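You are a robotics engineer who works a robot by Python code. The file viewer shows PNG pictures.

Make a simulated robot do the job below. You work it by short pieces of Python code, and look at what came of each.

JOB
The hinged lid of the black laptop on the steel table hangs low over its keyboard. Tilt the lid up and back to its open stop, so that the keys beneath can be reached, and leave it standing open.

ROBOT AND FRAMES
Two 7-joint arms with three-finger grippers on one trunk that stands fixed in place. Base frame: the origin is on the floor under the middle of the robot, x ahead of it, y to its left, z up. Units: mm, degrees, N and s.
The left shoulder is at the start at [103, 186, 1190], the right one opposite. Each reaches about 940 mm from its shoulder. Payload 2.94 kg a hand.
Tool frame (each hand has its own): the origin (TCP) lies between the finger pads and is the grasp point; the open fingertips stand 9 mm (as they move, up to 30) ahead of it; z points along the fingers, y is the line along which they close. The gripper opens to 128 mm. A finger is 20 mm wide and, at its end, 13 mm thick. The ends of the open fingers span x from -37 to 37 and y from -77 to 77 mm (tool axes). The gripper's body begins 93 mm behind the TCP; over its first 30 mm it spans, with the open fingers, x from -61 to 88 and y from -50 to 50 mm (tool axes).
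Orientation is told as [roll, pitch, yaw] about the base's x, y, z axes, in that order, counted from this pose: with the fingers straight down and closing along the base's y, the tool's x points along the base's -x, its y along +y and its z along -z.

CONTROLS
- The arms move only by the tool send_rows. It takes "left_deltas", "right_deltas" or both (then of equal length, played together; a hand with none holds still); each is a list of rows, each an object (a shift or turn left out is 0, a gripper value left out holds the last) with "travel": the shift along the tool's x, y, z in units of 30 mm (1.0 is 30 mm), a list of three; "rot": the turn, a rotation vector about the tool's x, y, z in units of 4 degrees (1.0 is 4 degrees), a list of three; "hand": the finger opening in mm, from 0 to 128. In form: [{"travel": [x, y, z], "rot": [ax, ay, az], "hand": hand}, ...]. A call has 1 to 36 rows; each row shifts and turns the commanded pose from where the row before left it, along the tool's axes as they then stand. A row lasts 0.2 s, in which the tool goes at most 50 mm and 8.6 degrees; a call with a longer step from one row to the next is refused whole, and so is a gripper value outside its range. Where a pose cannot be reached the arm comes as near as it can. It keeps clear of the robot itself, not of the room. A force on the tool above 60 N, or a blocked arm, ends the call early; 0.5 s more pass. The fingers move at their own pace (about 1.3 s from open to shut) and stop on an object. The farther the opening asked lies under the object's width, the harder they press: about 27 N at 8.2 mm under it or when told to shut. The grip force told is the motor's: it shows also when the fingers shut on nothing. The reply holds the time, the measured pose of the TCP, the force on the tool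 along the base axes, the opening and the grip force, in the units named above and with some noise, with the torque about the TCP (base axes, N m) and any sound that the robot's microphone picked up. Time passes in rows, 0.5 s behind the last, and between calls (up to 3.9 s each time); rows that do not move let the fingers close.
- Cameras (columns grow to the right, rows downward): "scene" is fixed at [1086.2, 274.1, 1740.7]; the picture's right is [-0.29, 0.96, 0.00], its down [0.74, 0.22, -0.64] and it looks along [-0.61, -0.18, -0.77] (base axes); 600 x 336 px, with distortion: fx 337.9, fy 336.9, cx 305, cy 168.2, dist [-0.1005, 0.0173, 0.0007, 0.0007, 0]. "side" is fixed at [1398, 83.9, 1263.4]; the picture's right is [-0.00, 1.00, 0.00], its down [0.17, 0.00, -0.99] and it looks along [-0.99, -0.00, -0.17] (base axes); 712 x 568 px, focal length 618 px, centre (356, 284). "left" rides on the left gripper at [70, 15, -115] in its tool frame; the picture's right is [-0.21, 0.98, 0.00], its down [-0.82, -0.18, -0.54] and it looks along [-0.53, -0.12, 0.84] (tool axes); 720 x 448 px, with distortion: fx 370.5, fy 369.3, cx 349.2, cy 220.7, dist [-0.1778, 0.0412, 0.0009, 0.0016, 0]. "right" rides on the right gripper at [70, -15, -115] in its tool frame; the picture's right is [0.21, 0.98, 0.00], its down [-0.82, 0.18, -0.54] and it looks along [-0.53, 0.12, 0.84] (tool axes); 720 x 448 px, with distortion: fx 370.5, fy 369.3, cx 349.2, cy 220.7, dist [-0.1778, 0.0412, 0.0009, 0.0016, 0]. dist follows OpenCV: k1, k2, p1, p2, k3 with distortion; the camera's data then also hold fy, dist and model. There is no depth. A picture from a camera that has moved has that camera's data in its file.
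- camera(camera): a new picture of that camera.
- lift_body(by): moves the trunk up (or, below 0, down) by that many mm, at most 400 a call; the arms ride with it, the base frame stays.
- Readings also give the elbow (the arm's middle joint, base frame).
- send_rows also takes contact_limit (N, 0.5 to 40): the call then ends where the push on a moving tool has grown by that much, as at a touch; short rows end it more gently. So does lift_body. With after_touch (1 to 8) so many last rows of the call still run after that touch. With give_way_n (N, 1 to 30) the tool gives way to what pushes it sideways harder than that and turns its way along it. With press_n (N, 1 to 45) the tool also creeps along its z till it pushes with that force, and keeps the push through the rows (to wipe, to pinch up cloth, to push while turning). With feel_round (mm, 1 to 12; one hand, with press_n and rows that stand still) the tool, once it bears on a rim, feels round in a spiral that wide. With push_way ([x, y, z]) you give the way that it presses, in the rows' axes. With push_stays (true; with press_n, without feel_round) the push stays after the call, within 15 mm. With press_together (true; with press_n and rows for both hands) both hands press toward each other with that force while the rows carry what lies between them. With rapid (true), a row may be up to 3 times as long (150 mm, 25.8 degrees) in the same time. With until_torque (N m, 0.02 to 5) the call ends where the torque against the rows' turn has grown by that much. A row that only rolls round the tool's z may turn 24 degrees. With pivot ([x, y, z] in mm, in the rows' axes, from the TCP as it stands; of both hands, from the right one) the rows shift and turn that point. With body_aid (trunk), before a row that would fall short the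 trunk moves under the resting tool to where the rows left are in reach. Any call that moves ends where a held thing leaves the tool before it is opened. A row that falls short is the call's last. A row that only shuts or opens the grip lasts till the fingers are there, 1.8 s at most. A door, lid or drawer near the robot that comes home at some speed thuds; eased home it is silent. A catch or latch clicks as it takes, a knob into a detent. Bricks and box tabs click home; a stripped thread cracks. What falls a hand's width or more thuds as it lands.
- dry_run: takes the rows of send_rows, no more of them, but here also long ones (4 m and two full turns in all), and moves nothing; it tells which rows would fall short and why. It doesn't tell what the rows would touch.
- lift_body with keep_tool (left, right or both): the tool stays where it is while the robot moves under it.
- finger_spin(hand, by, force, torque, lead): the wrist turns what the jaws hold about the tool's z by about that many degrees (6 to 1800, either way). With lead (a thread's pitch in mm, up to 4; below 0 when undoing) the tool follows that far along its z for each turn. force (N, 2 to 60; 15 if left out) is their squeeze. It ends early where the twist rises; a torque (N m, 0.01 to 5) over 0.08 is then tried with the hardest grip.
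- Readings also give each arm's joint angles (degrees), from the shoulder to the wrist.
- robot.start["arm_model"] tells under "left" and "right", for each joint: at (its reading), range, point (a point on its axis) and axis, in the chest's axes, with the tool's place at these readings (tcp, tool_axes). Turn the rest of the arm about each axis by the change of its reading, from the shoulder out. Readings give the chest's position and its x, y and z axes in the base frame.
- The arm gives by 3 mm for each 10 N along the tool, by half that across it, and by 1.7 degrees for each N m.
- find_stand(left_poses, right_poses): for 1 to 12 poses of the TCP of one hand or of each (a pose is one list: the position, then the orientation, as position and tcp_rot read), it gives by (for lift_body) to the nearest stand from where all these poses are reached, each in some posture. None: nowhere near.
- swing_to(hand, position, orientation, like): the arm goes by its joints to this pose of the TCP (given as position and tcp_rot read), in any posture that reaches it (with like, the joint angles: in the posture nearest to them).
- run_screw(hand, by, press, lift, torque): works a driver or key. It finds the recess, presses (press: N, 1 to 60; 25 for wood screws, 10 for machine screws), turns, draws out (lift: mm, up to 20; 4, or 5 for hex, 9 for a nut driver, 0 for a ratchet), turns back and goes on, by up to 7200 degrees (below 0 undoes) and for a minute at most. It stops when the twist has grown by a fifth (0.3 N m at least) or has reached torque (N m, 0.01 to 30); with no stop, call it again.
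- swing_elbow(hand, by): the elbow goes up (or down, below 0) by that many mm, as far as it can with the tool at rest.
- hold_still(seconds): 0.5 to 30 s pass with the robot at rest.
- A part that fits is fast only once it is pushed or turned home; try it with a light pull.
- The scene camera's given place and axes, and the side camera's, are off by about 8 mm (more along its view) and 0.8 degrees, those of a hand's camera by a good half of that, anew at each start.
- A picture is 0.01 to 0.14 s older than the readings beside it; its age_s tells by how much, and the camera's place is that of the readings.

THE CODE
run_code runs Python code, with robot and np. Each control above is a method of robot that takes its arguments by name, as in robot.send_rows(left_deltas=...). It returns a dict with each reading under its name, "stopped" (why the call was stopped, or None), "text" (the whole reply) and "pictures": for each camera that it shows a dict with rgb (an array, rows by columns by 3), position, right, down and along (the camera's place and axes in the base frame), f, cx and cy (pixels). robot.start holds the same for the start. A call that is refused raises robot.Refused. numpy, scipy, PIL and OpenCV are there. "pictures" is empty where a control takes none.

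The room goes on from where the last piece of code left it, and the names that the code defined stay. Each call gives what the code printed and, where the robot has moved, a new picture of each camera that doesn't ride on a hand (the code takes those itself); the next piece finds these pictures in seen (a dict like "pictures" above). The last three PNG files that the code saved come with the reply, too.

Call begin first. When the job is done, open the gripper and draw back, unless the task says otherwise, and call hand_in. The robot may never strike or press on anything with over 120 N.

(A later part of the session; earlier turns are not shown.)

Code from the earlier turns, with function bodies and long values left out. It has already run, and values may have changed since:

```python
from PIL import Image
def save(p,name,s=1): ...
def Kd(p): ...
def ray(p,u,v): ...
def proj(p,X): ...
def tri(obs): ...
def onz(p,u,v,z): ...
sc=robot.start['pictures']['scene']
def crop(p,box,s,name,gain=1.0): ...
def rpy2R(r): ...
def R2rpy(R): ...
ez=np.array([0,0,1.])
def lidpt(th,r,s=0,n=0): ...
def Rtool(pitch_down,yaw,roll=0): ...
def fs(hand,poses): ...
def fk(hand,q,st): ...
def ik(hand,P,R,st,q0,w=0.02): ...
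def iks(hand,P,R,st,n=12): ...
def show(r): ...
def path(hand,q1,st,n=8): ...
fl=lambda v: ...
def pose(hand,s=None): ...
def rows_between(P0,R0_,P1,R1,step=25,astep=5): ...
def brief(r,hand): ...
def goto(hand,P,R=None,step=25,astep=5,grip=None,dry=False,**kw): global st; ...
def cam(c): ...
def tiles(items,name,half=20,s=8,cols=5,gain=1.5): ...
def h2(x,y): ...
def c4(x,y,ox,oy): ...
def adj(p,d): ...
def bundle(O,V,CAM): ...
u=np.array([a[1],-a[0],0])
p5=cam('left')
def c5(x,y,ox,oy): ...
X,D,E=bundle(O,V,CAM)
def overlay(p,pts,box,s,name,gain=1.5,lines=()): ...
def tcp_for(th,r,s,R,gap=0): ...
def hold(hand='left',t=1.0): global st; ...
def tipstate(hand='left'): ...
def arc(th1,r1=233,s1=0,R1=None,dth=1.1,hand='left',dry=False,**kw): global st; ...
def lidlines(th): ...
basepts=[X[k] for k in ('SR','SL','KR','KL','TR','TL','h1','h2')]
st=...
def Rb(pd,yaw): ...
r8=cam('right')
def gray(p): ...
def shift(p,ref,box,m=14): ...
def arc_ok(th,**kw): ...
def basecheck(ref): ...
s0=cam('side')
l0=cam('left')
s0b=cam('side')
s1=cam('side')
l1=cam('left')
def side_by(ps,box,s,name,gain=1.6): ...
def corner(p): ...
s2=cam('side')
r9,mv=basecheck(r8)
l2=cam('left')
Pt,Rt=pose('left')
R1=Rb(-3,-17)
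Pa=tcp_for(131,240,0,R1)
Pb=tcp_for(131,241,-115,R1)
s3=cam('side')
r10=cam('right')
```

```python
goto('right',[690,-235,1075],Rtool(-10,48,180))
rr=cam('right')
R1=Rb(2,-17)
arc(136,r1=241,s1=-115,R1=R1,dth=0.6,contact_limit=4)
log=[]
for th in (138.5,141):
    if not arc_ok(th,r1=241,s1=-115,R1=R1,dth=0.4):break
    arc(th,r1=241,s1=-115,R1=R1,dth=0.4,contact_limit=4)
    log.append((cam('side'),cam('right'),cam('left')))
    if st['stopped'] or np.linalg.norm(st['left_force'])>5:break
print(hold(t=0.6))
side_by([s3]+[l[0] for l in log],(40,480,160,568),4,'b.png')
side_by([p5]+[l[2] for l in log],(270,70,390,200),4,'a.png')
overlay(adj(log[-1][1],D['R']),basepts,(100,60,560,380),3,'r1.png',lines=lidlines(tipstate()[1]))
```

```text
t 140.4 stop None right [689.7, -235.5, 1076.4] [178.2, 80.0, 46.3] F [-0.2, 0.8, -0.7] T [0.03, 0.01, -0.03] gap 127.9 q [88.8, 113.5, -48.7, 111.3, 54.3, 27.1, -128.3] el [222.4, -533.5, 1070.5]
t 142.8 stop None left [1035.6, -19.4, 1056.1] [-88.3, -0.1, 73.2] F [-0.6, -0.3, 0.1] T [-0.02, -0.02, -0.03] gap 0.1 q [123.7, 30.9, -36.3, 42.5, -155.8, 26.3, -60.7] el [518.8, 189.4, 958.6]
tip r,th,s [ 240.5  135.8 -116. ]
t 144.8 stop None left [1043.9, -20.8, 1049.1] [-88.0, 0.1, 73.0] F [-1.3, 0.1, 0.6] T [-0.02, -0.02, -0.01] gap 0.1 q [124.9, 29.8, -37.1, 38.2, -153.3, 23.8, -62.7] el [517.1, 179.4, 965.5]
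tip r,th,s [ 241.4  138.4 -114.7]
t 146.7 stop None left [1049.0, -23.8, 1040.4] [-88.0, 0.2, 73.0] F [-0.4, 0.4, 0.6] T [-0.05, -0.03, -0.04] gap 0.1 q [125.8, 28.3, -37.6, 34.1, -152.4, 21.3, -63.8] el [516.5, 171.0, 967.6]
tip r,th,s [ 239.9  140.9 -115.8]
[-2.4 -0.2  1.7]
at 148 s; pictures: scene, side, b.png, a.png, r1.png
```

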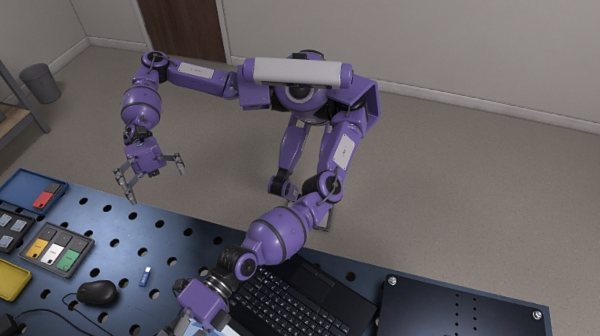

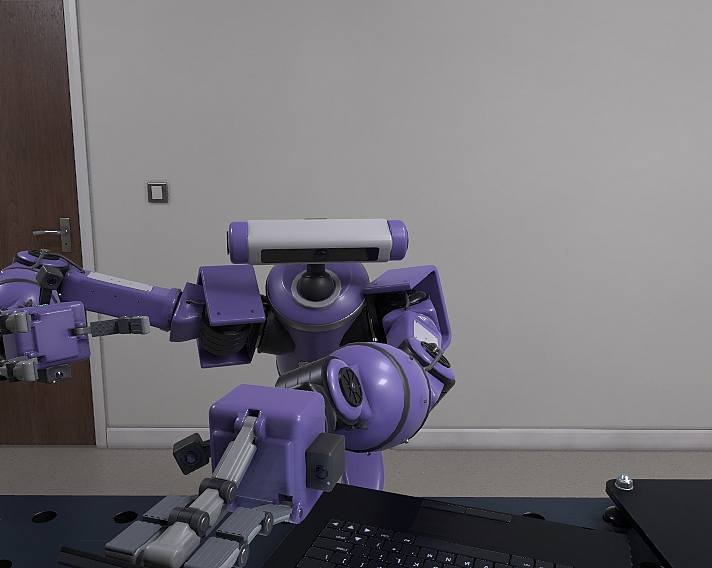

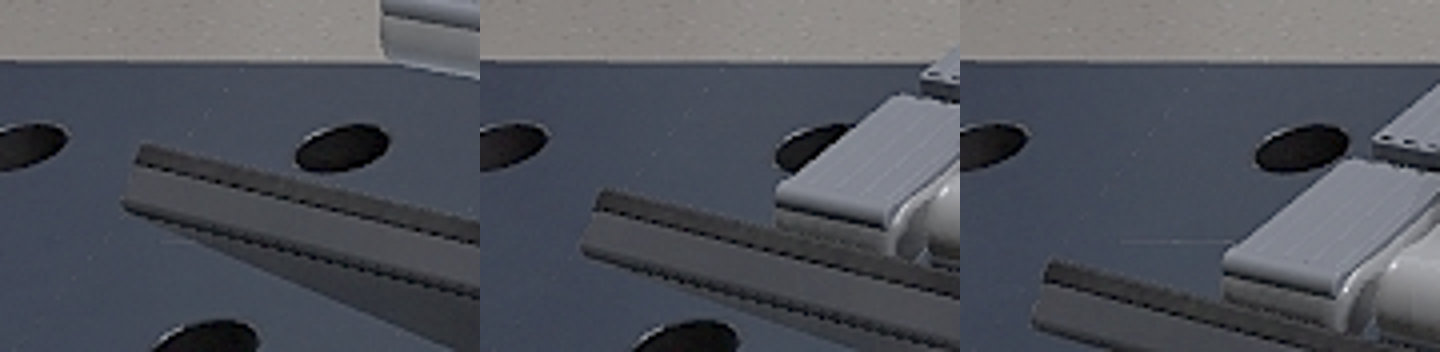

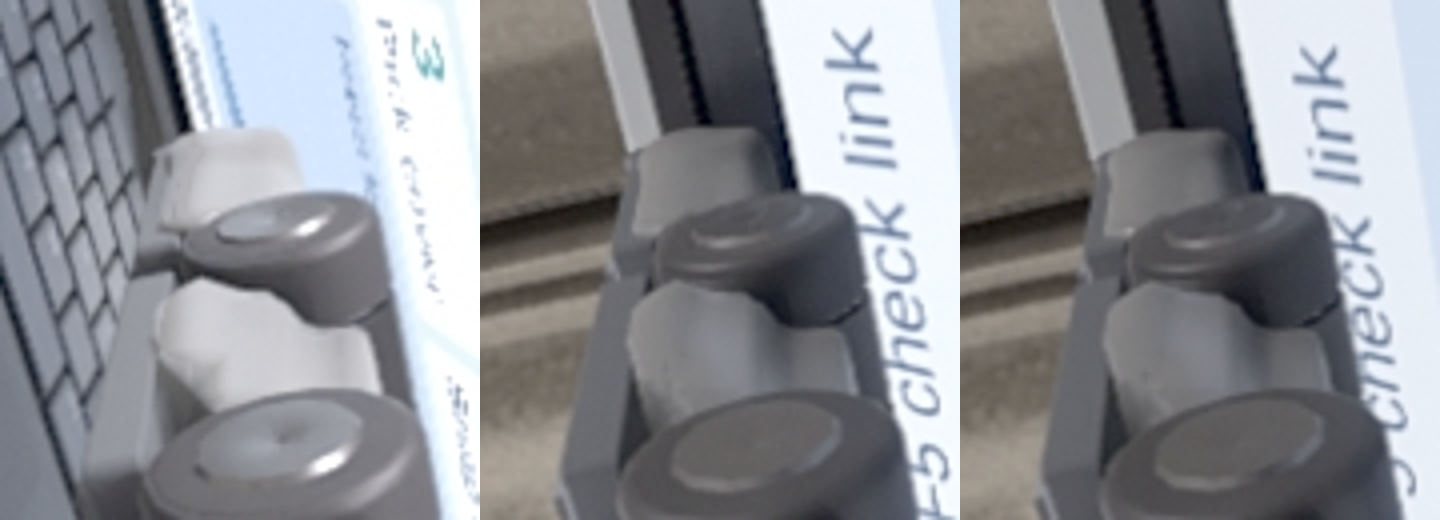

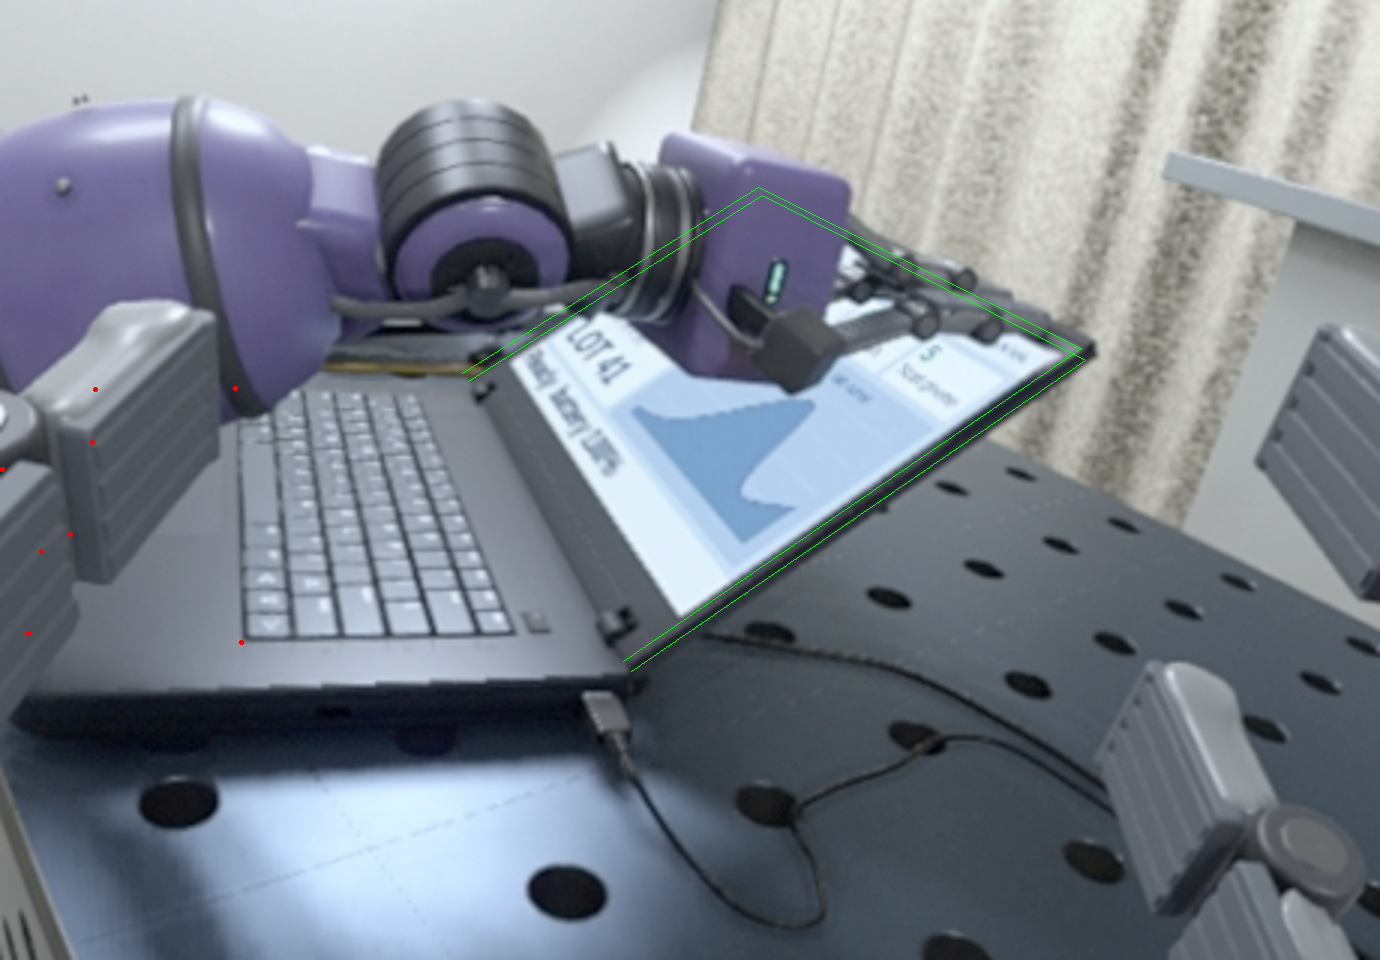

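```python
rref=log[-1][1];sref=log[-1][0]
def track():
    s_=cam('side');r_=cam('right');l_=cam('left')
    print('   lid',shift(r_,rref,(385,190,425,215),m=20),'base(side)',shift(s_,sref,(430,490,530,530),m=8),'base(right)',shift(r_,rref,(170,255,290,280),m=4))
    log.append((s_,r_,l_))
    return np.linalg.norm(shift(s_,sref,(430,490,530,530),m=8)[0])
n0=len(log)
for th in (143,145,147):
    if not arc_ok(th,r1=241,s1=-115,R1=R1,dth=0.4):break
    arc(th,r1=241,s1=-115,R1=R1,dth=0.4,contact_limit=4)
    mv=track()
    if st['stopped'] or np.linalg.norm(st['left_force'])>5 or mv>0.7:break
print(hold(t=0.6))
side_by([p5]+[l[2] for l in log[n0:]],(270,70,390,200),3,'a.png')
overlay(adj(log[-1][1],D['R']),basepts,(100,60,560,380),3,'r1.png',lines=lidlines(tipstate()[1]))
```

```text
t 150.8 stop stopped in row 4 (left hand): the force on the tool changed by as much as was asked; the commanded pose now lies on the row's line, as far along as the tool got left [1050.1, -22.2, 1039.4] [-87.8, 0.0, 72.7] F [-2.3, 1.2, 1.3] T [-0.04, 0.0, -0.03] gap 0.1 q [126.3, 28.2, -38.4, 32.9, -150.3, 20.4, -65.6] el [518.5, 168.6, 971.2]
tip r,th,s [ 239.6  141.1 -114. ]
   lid (array([0.4, 0.3]), 1.0) base(side) (array([-0., -0.]), 1.0) base(right) (array([0.2, 0. ]), 0.99)
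[-1.2  2.3  1.5]
at 152 s; pictures: scene, side, a.png, r1.png
```

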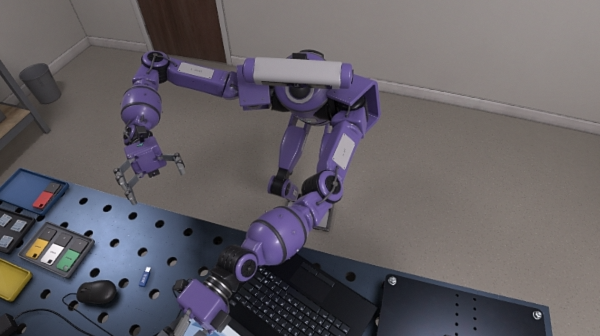

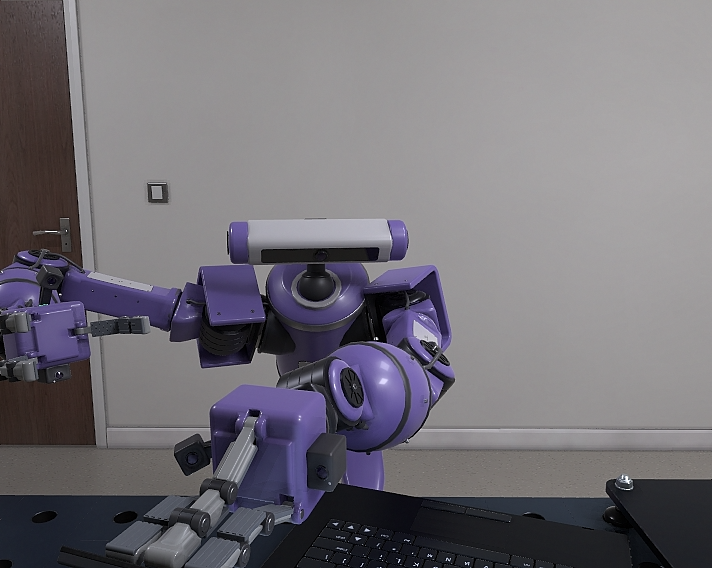

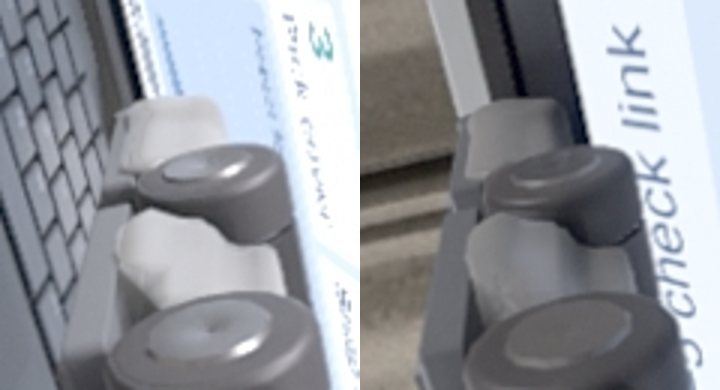

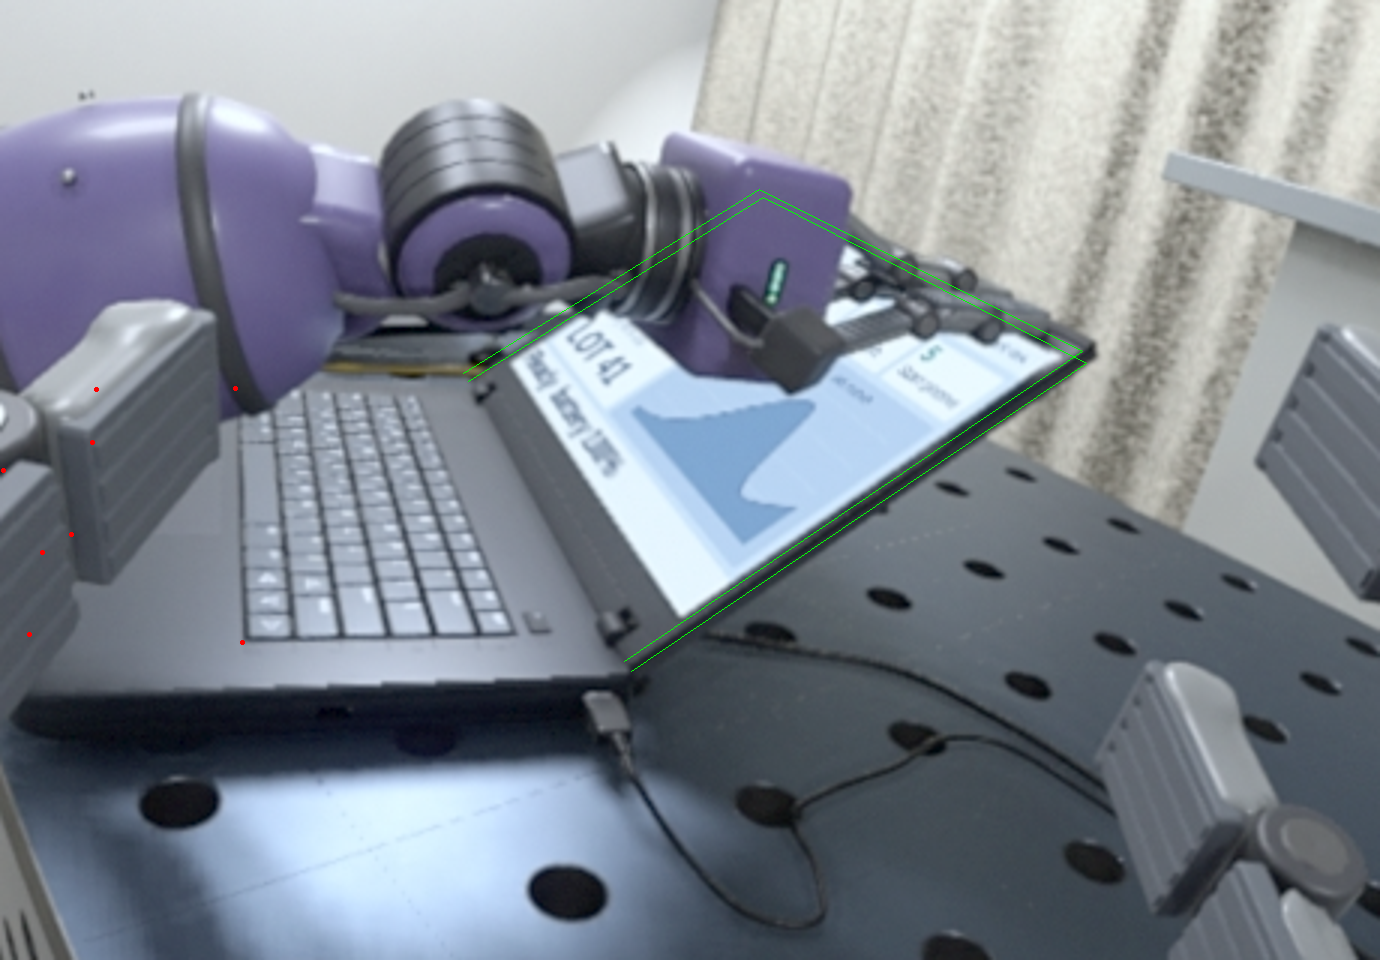

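```python
t=np.radians(141);nn=np.sin(t)*u+np.cos(t)*ez
for i in range(4):
    Pt,Rt=pose('left')
    d=Rt.T@nn*0.4/30
    st=robot.send_rows(left_deltas=[{'travel':fl(d)}]*3+[{'travel':[0,0,0]}]*3)
    F=np.array(st['left_force']);print(i,st['stopped'],st['left_position'],'F',F,'normal',round(-F@nn,1),np.round(tipstate(),1))
    mv=track();print('   side corner',shift(log[-1][0],sref,(54,540,90,562),m=5))
    if -F@nn>6.5 or mv>0.7:break
side_by([sref,log[-1][0]],(40,470,240,568),3,'b.png')
side_by([p5,log[-1][2]],(270,70,390,200),3,'a.png')
```

```text
0 None [1050.0, -24.0, 1039.6] F [-4.3  2.4  2.3] normal 4.8 [ 240.2  141.2 -115.8]
   lid (array([ 0.6, -0.1]), 1.0) base(side) (array([-0., -0.]), 1.0) base(right) (array([0.3, 0.1]), 0.98)
   side corner (array([-0.7,  1. ]), 0.99)
1 None [1050.6, -22.5, 1039.9] F [-4.2  1.4  3.5] normal 5.5 [ 240.4  141.1 -114.2]
   lid (array([-0.2,  0.8]), 1.0) base(side) (array([ 0.2, -0. ]), 1.0) base(right) (array([0.4, 0. ]), 0.98)
   side corner (array([-0.7,  1.9]), 0.99)
2 None [1051.9, -25.2, 1040.4] F [-4.3  1.1  3.1] normal 5.2 [ 242.4  141.3 -116.3]
   lid (array([0.3, 1.2]), 1.0) base(side) (array([ 1.3, -0.1]), 1.0) base(right) (array([ 0.5, -0.2]), 0.97)
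   side corner (array([-1.6,  3.8]), 0.99)
at 159 s; pictures: scene, side, b.png, a.png
```

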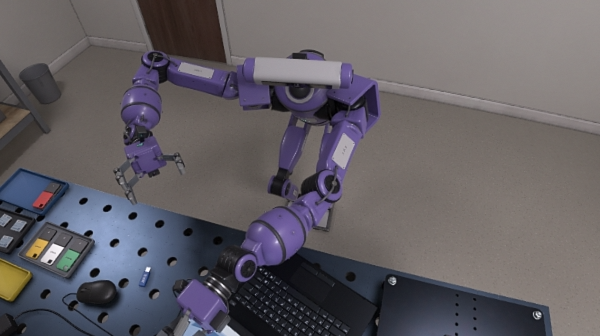

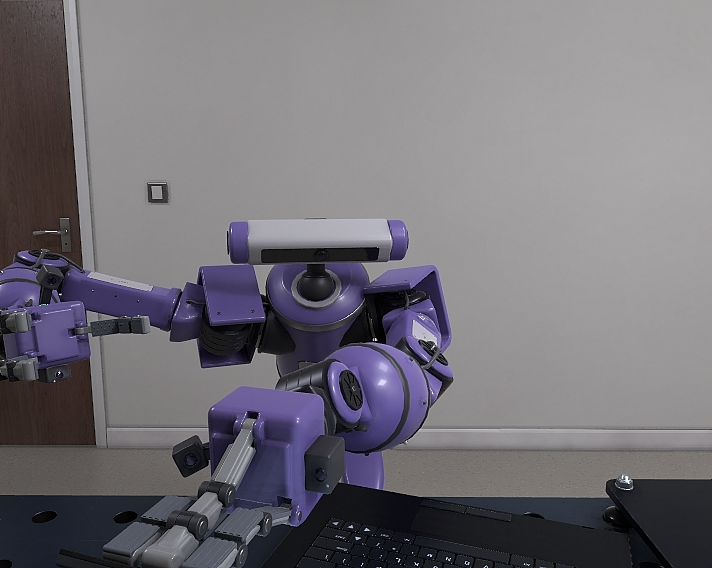

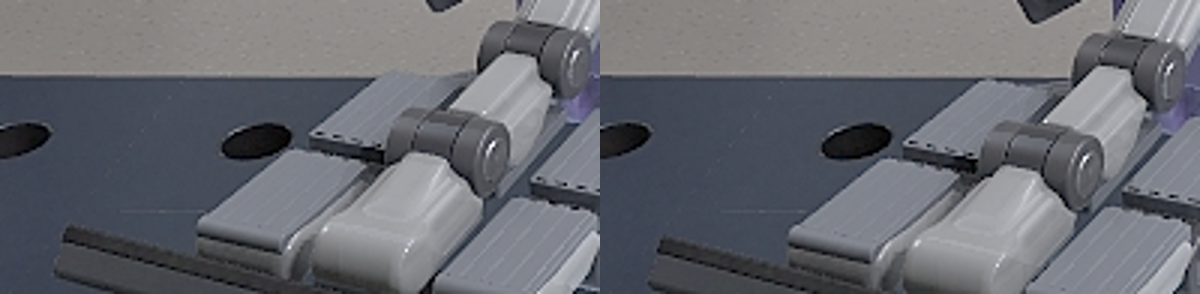

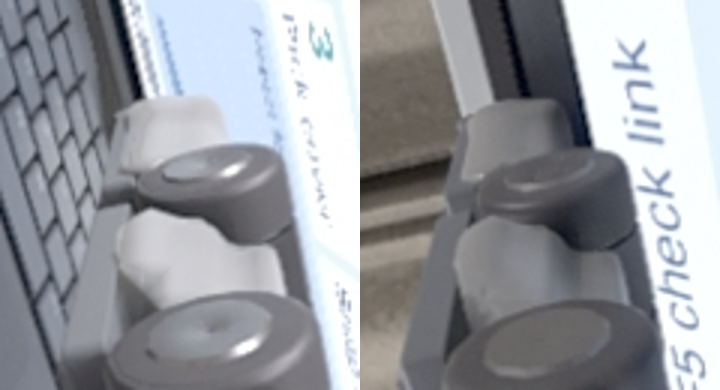

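```python
Pt,Rt=pose('left')
d=Rt.T@(-nn)/30
st=robot.send_rows(left_deltas=[{'travel':fl(d*0.8)}]*8+[{'travel':fl(d*3)}]*8);brief(st,'left')
track();print('   side corner',shift(log[-1][0],sref,(54,540,90,562),m=5))
Pt,Rt=pose('left')
goto('left',Pt-60*u+40*ez,Rt,dry=True)
goto('left',Pt-60*u+40*ez,Rt,step=10,contact_limit=5)
hold(t=3)
track();print('   side corner',shift(log[-1][0],sref,(54,540,90,562),m=5))
overlay(adj(log[-1][1],D['R']),basepts,(100,60,560,380),3,'r1.png',lines=lidlines(141))
```

```text
t 162.2 stop None left [1035.0, -18.0, 1060.2] [-87.9, 0.0, 72.8] F [0.3, 0.2, -0.6] T [0.04, 0.01, -0.01] gap 0.1 q [124.3, 31.4, -37.1, 42.6, -153.7, 26.7, -61.7] el [519.1, 190.9, 963.5]
   lid (array([0.1, 0.1]), 1.0) base(side) (array([ 0., -0.]), 1.0) base(right) (array([ 0., -0.]), 1.0)
   side corner (array([-0.7,  1. ]), 0.99)
every row is in reach
t 165.8 stop None left [978.6, 2.6, 1099.4] [-87.9, 0.0, 72.8] F [-0.2, -0.2, -0.4] T [-0.01, 0.01, 0.01] gap 0.1 q [119.5, 39.7, -34.3, 65.0, -155.6, 40.8, -56.4] el [513.4, 252.8, 949.8]
   lid (array([0.4, 0.3]), 0.99) base(side) (array([ 0.2, -0. ]), 0.99) base(right) (array([-0.1, -0.1]), 1.0)
   side corner (array([-0.7,  1. ]), 0.99)
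at 169 s; pictures: scene, side, r1.png
```

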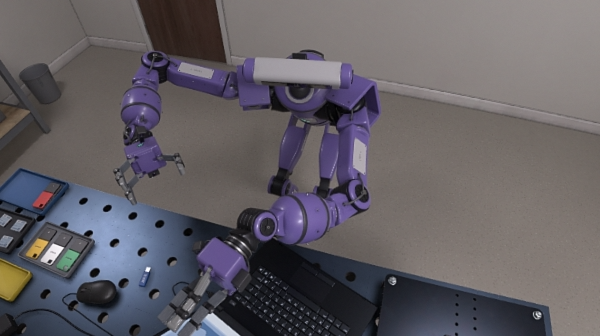

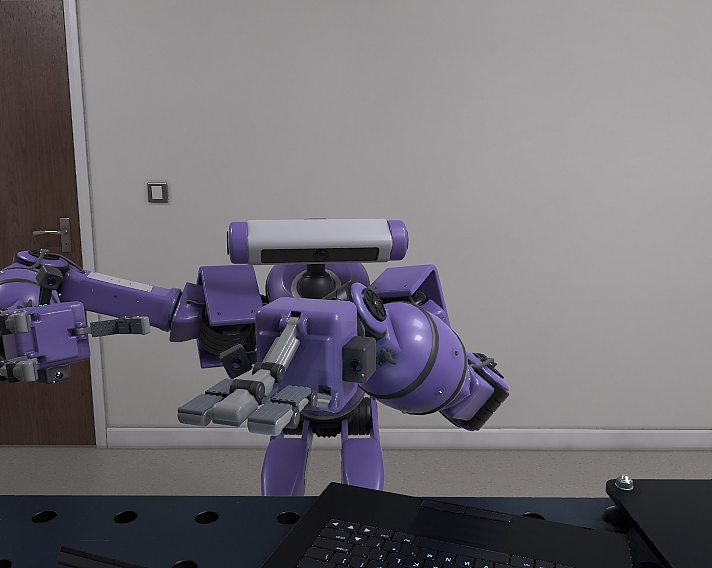

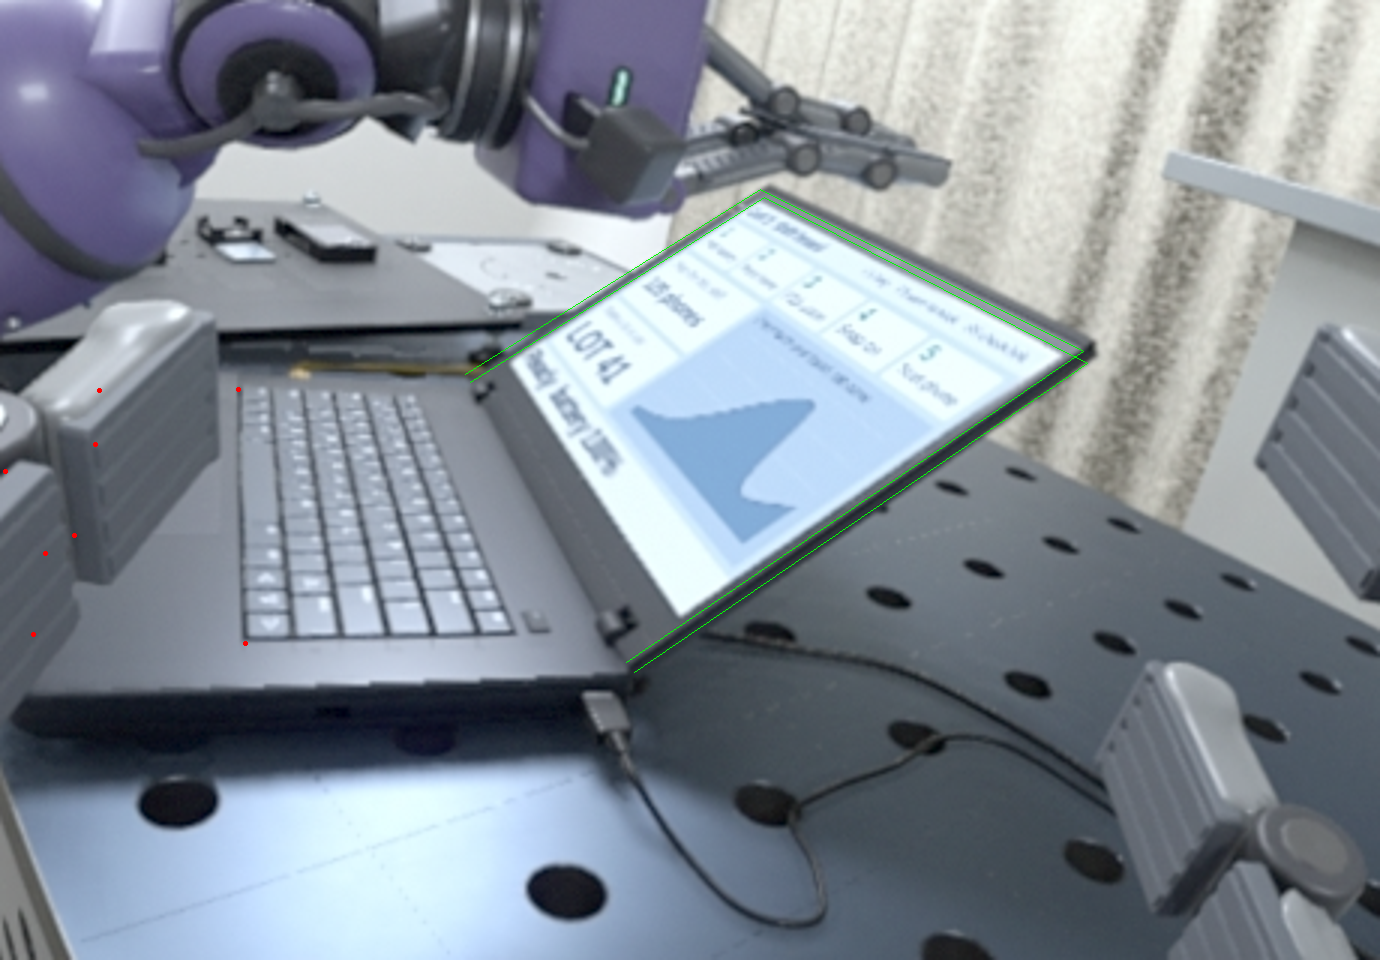

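```python
goto('left',[760,190,1130],Rb(0,-12),dry=True)
goto('left',[760,190,1130],Rb(0,-12),step=15)
st=robot.lift_body(by=150);brief(st,'left');brief(st,'right')
Pt,Rt=pose('left')
tgt=[600,300,1220]
goto('left',tgt,Rtool(8,-22,180),dry=True)
goto('right',[600,-270,1200],Rtool(0,45,180),dry=True)
```

```text
every row is in reach
t 175.7 stop None left [759.4, 189.9, 1131.6] [-89.6, -0.2, 77.8] F [0.9, 0.0, -0.2] T [0.0, 0.0, 0.0] gap 0.1 q [93.4, 74.5, -12.9, 117.5, -144.6, 61.2, -43.3] el [385.0, 468.3, 926.8]
t 178.1 stop None left [761.1, 190.8, 1279.8] [-89.7, -0.3, 77.7] F [1.4, 0.0, -1.2] T [-0.04, -0.15, -0.01] gap 0.1 q [88.6, 68.5, -15.0, 111.0, -145.9, 58.3, -47.3] el [366.3, 452.6, 1070.6]
t 178.1 stop None right [689.1, -235.5, 1224.1] [179.1, 79.9, 47.5] F [0.8, -0.1, -0.8] T [0.11, -0.06, -0.01] gap 127.9 q [60.4, 97.8, -17.8, 103.5, 21.2, 20.5, -101.2] el [226.9, -538.8, 1145.6]
every row is in reach
every row is in reach
at 178 s; pictures: scene, side
```

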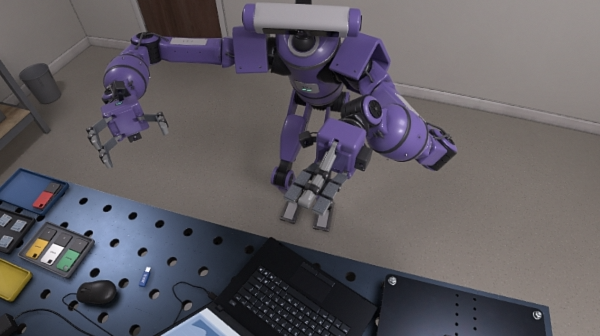

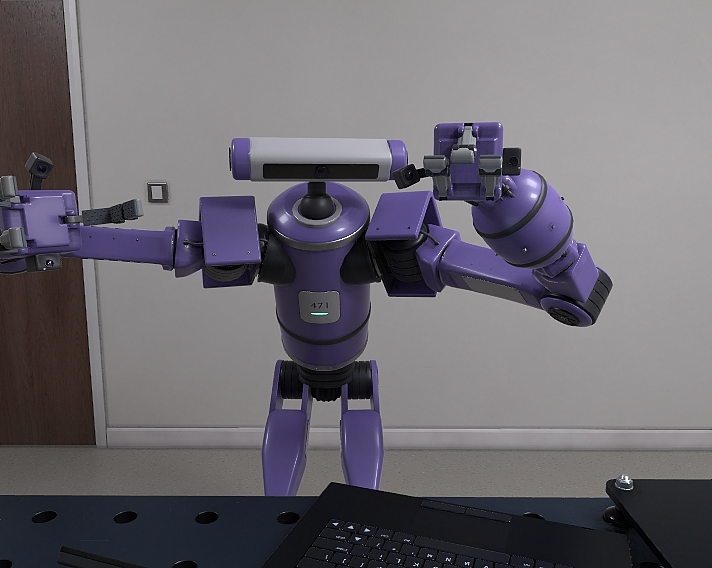

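```python
goto('left',[600,300,1200],Rtool(5,-22,180),grip=128)
goto('right',[600,-270,1200],Rtool(0,45,180))
hold(t=2)
pf=cam('left');sf=cam('side');print('side corner',shift(sf,sref,(54,540,90,562),m=5),'gaps',st['left_finger_gap'],st['right_finger_gap'])
overlay(adj(pf,D['L']),basepts,(0,0,720,448),2,'l.png',gain=1.3)
side_by([sc,cam('scene')],(0,150,600,336),1,'s.png',gain=1.2)
```

```text
t 184.5 stop None left [598.8, 298.3, 1203.2] [0.3, 85.0, 158.5] F [-0.4, -0.2, 0.7] T [0.01, 0.01, -0.01] gap 128.0 q [54.0, 53.0, 38.3, 130.0, -115.9, 75.0, 9.5] el [267.8, 457.9, 914.3]
t 186.1 stop None right [602.7, -269.5, 1199.9] [-39.5, 89.9, -174.5] F [-0.8, 0.2, -0.6] T [0.01, -0.02, 0.01] gap 127.9 q [-13.9, 96.1, 56.4, 114.0, -6.8, 19.5, -72.0] el [121.5, -558.6, 1161.1]
side corner (array([-0.6,  1. ]), 0.98) gaps 128.0 127.9
at 188 s; pictures: scene, side, l.png, s.png
```

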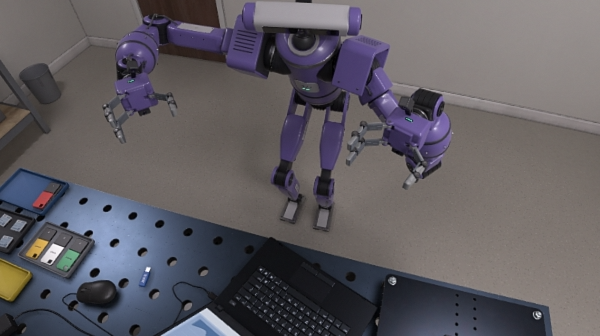

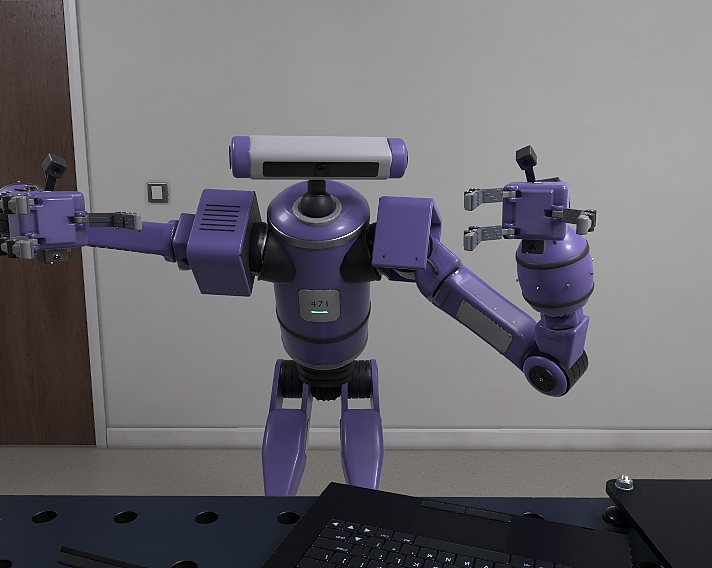

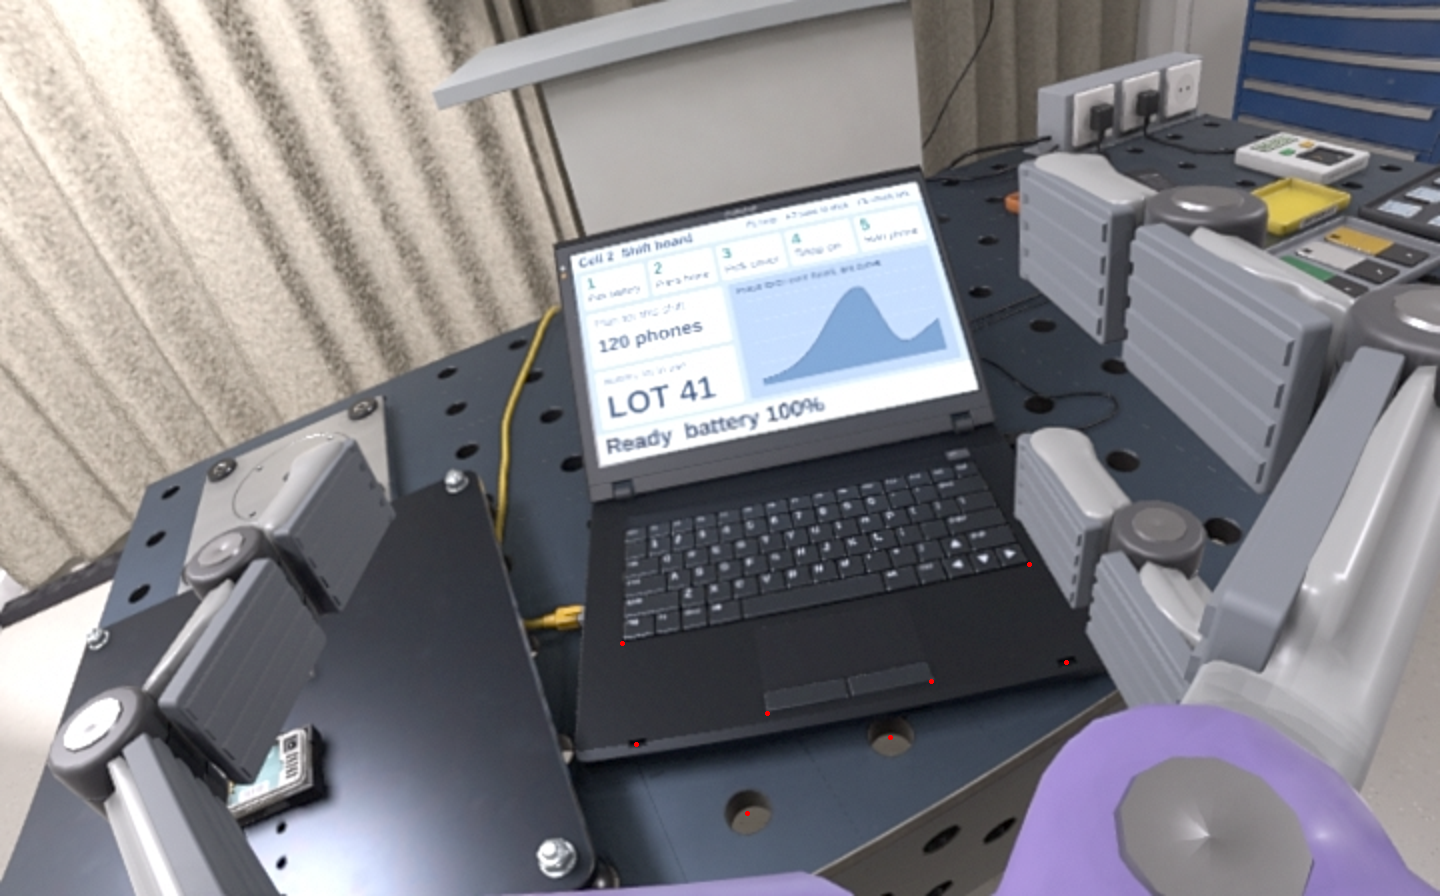

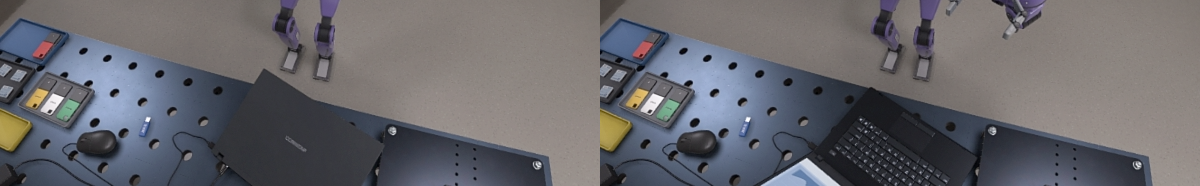

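Request:
hand_in()

```text
Handed in.
```

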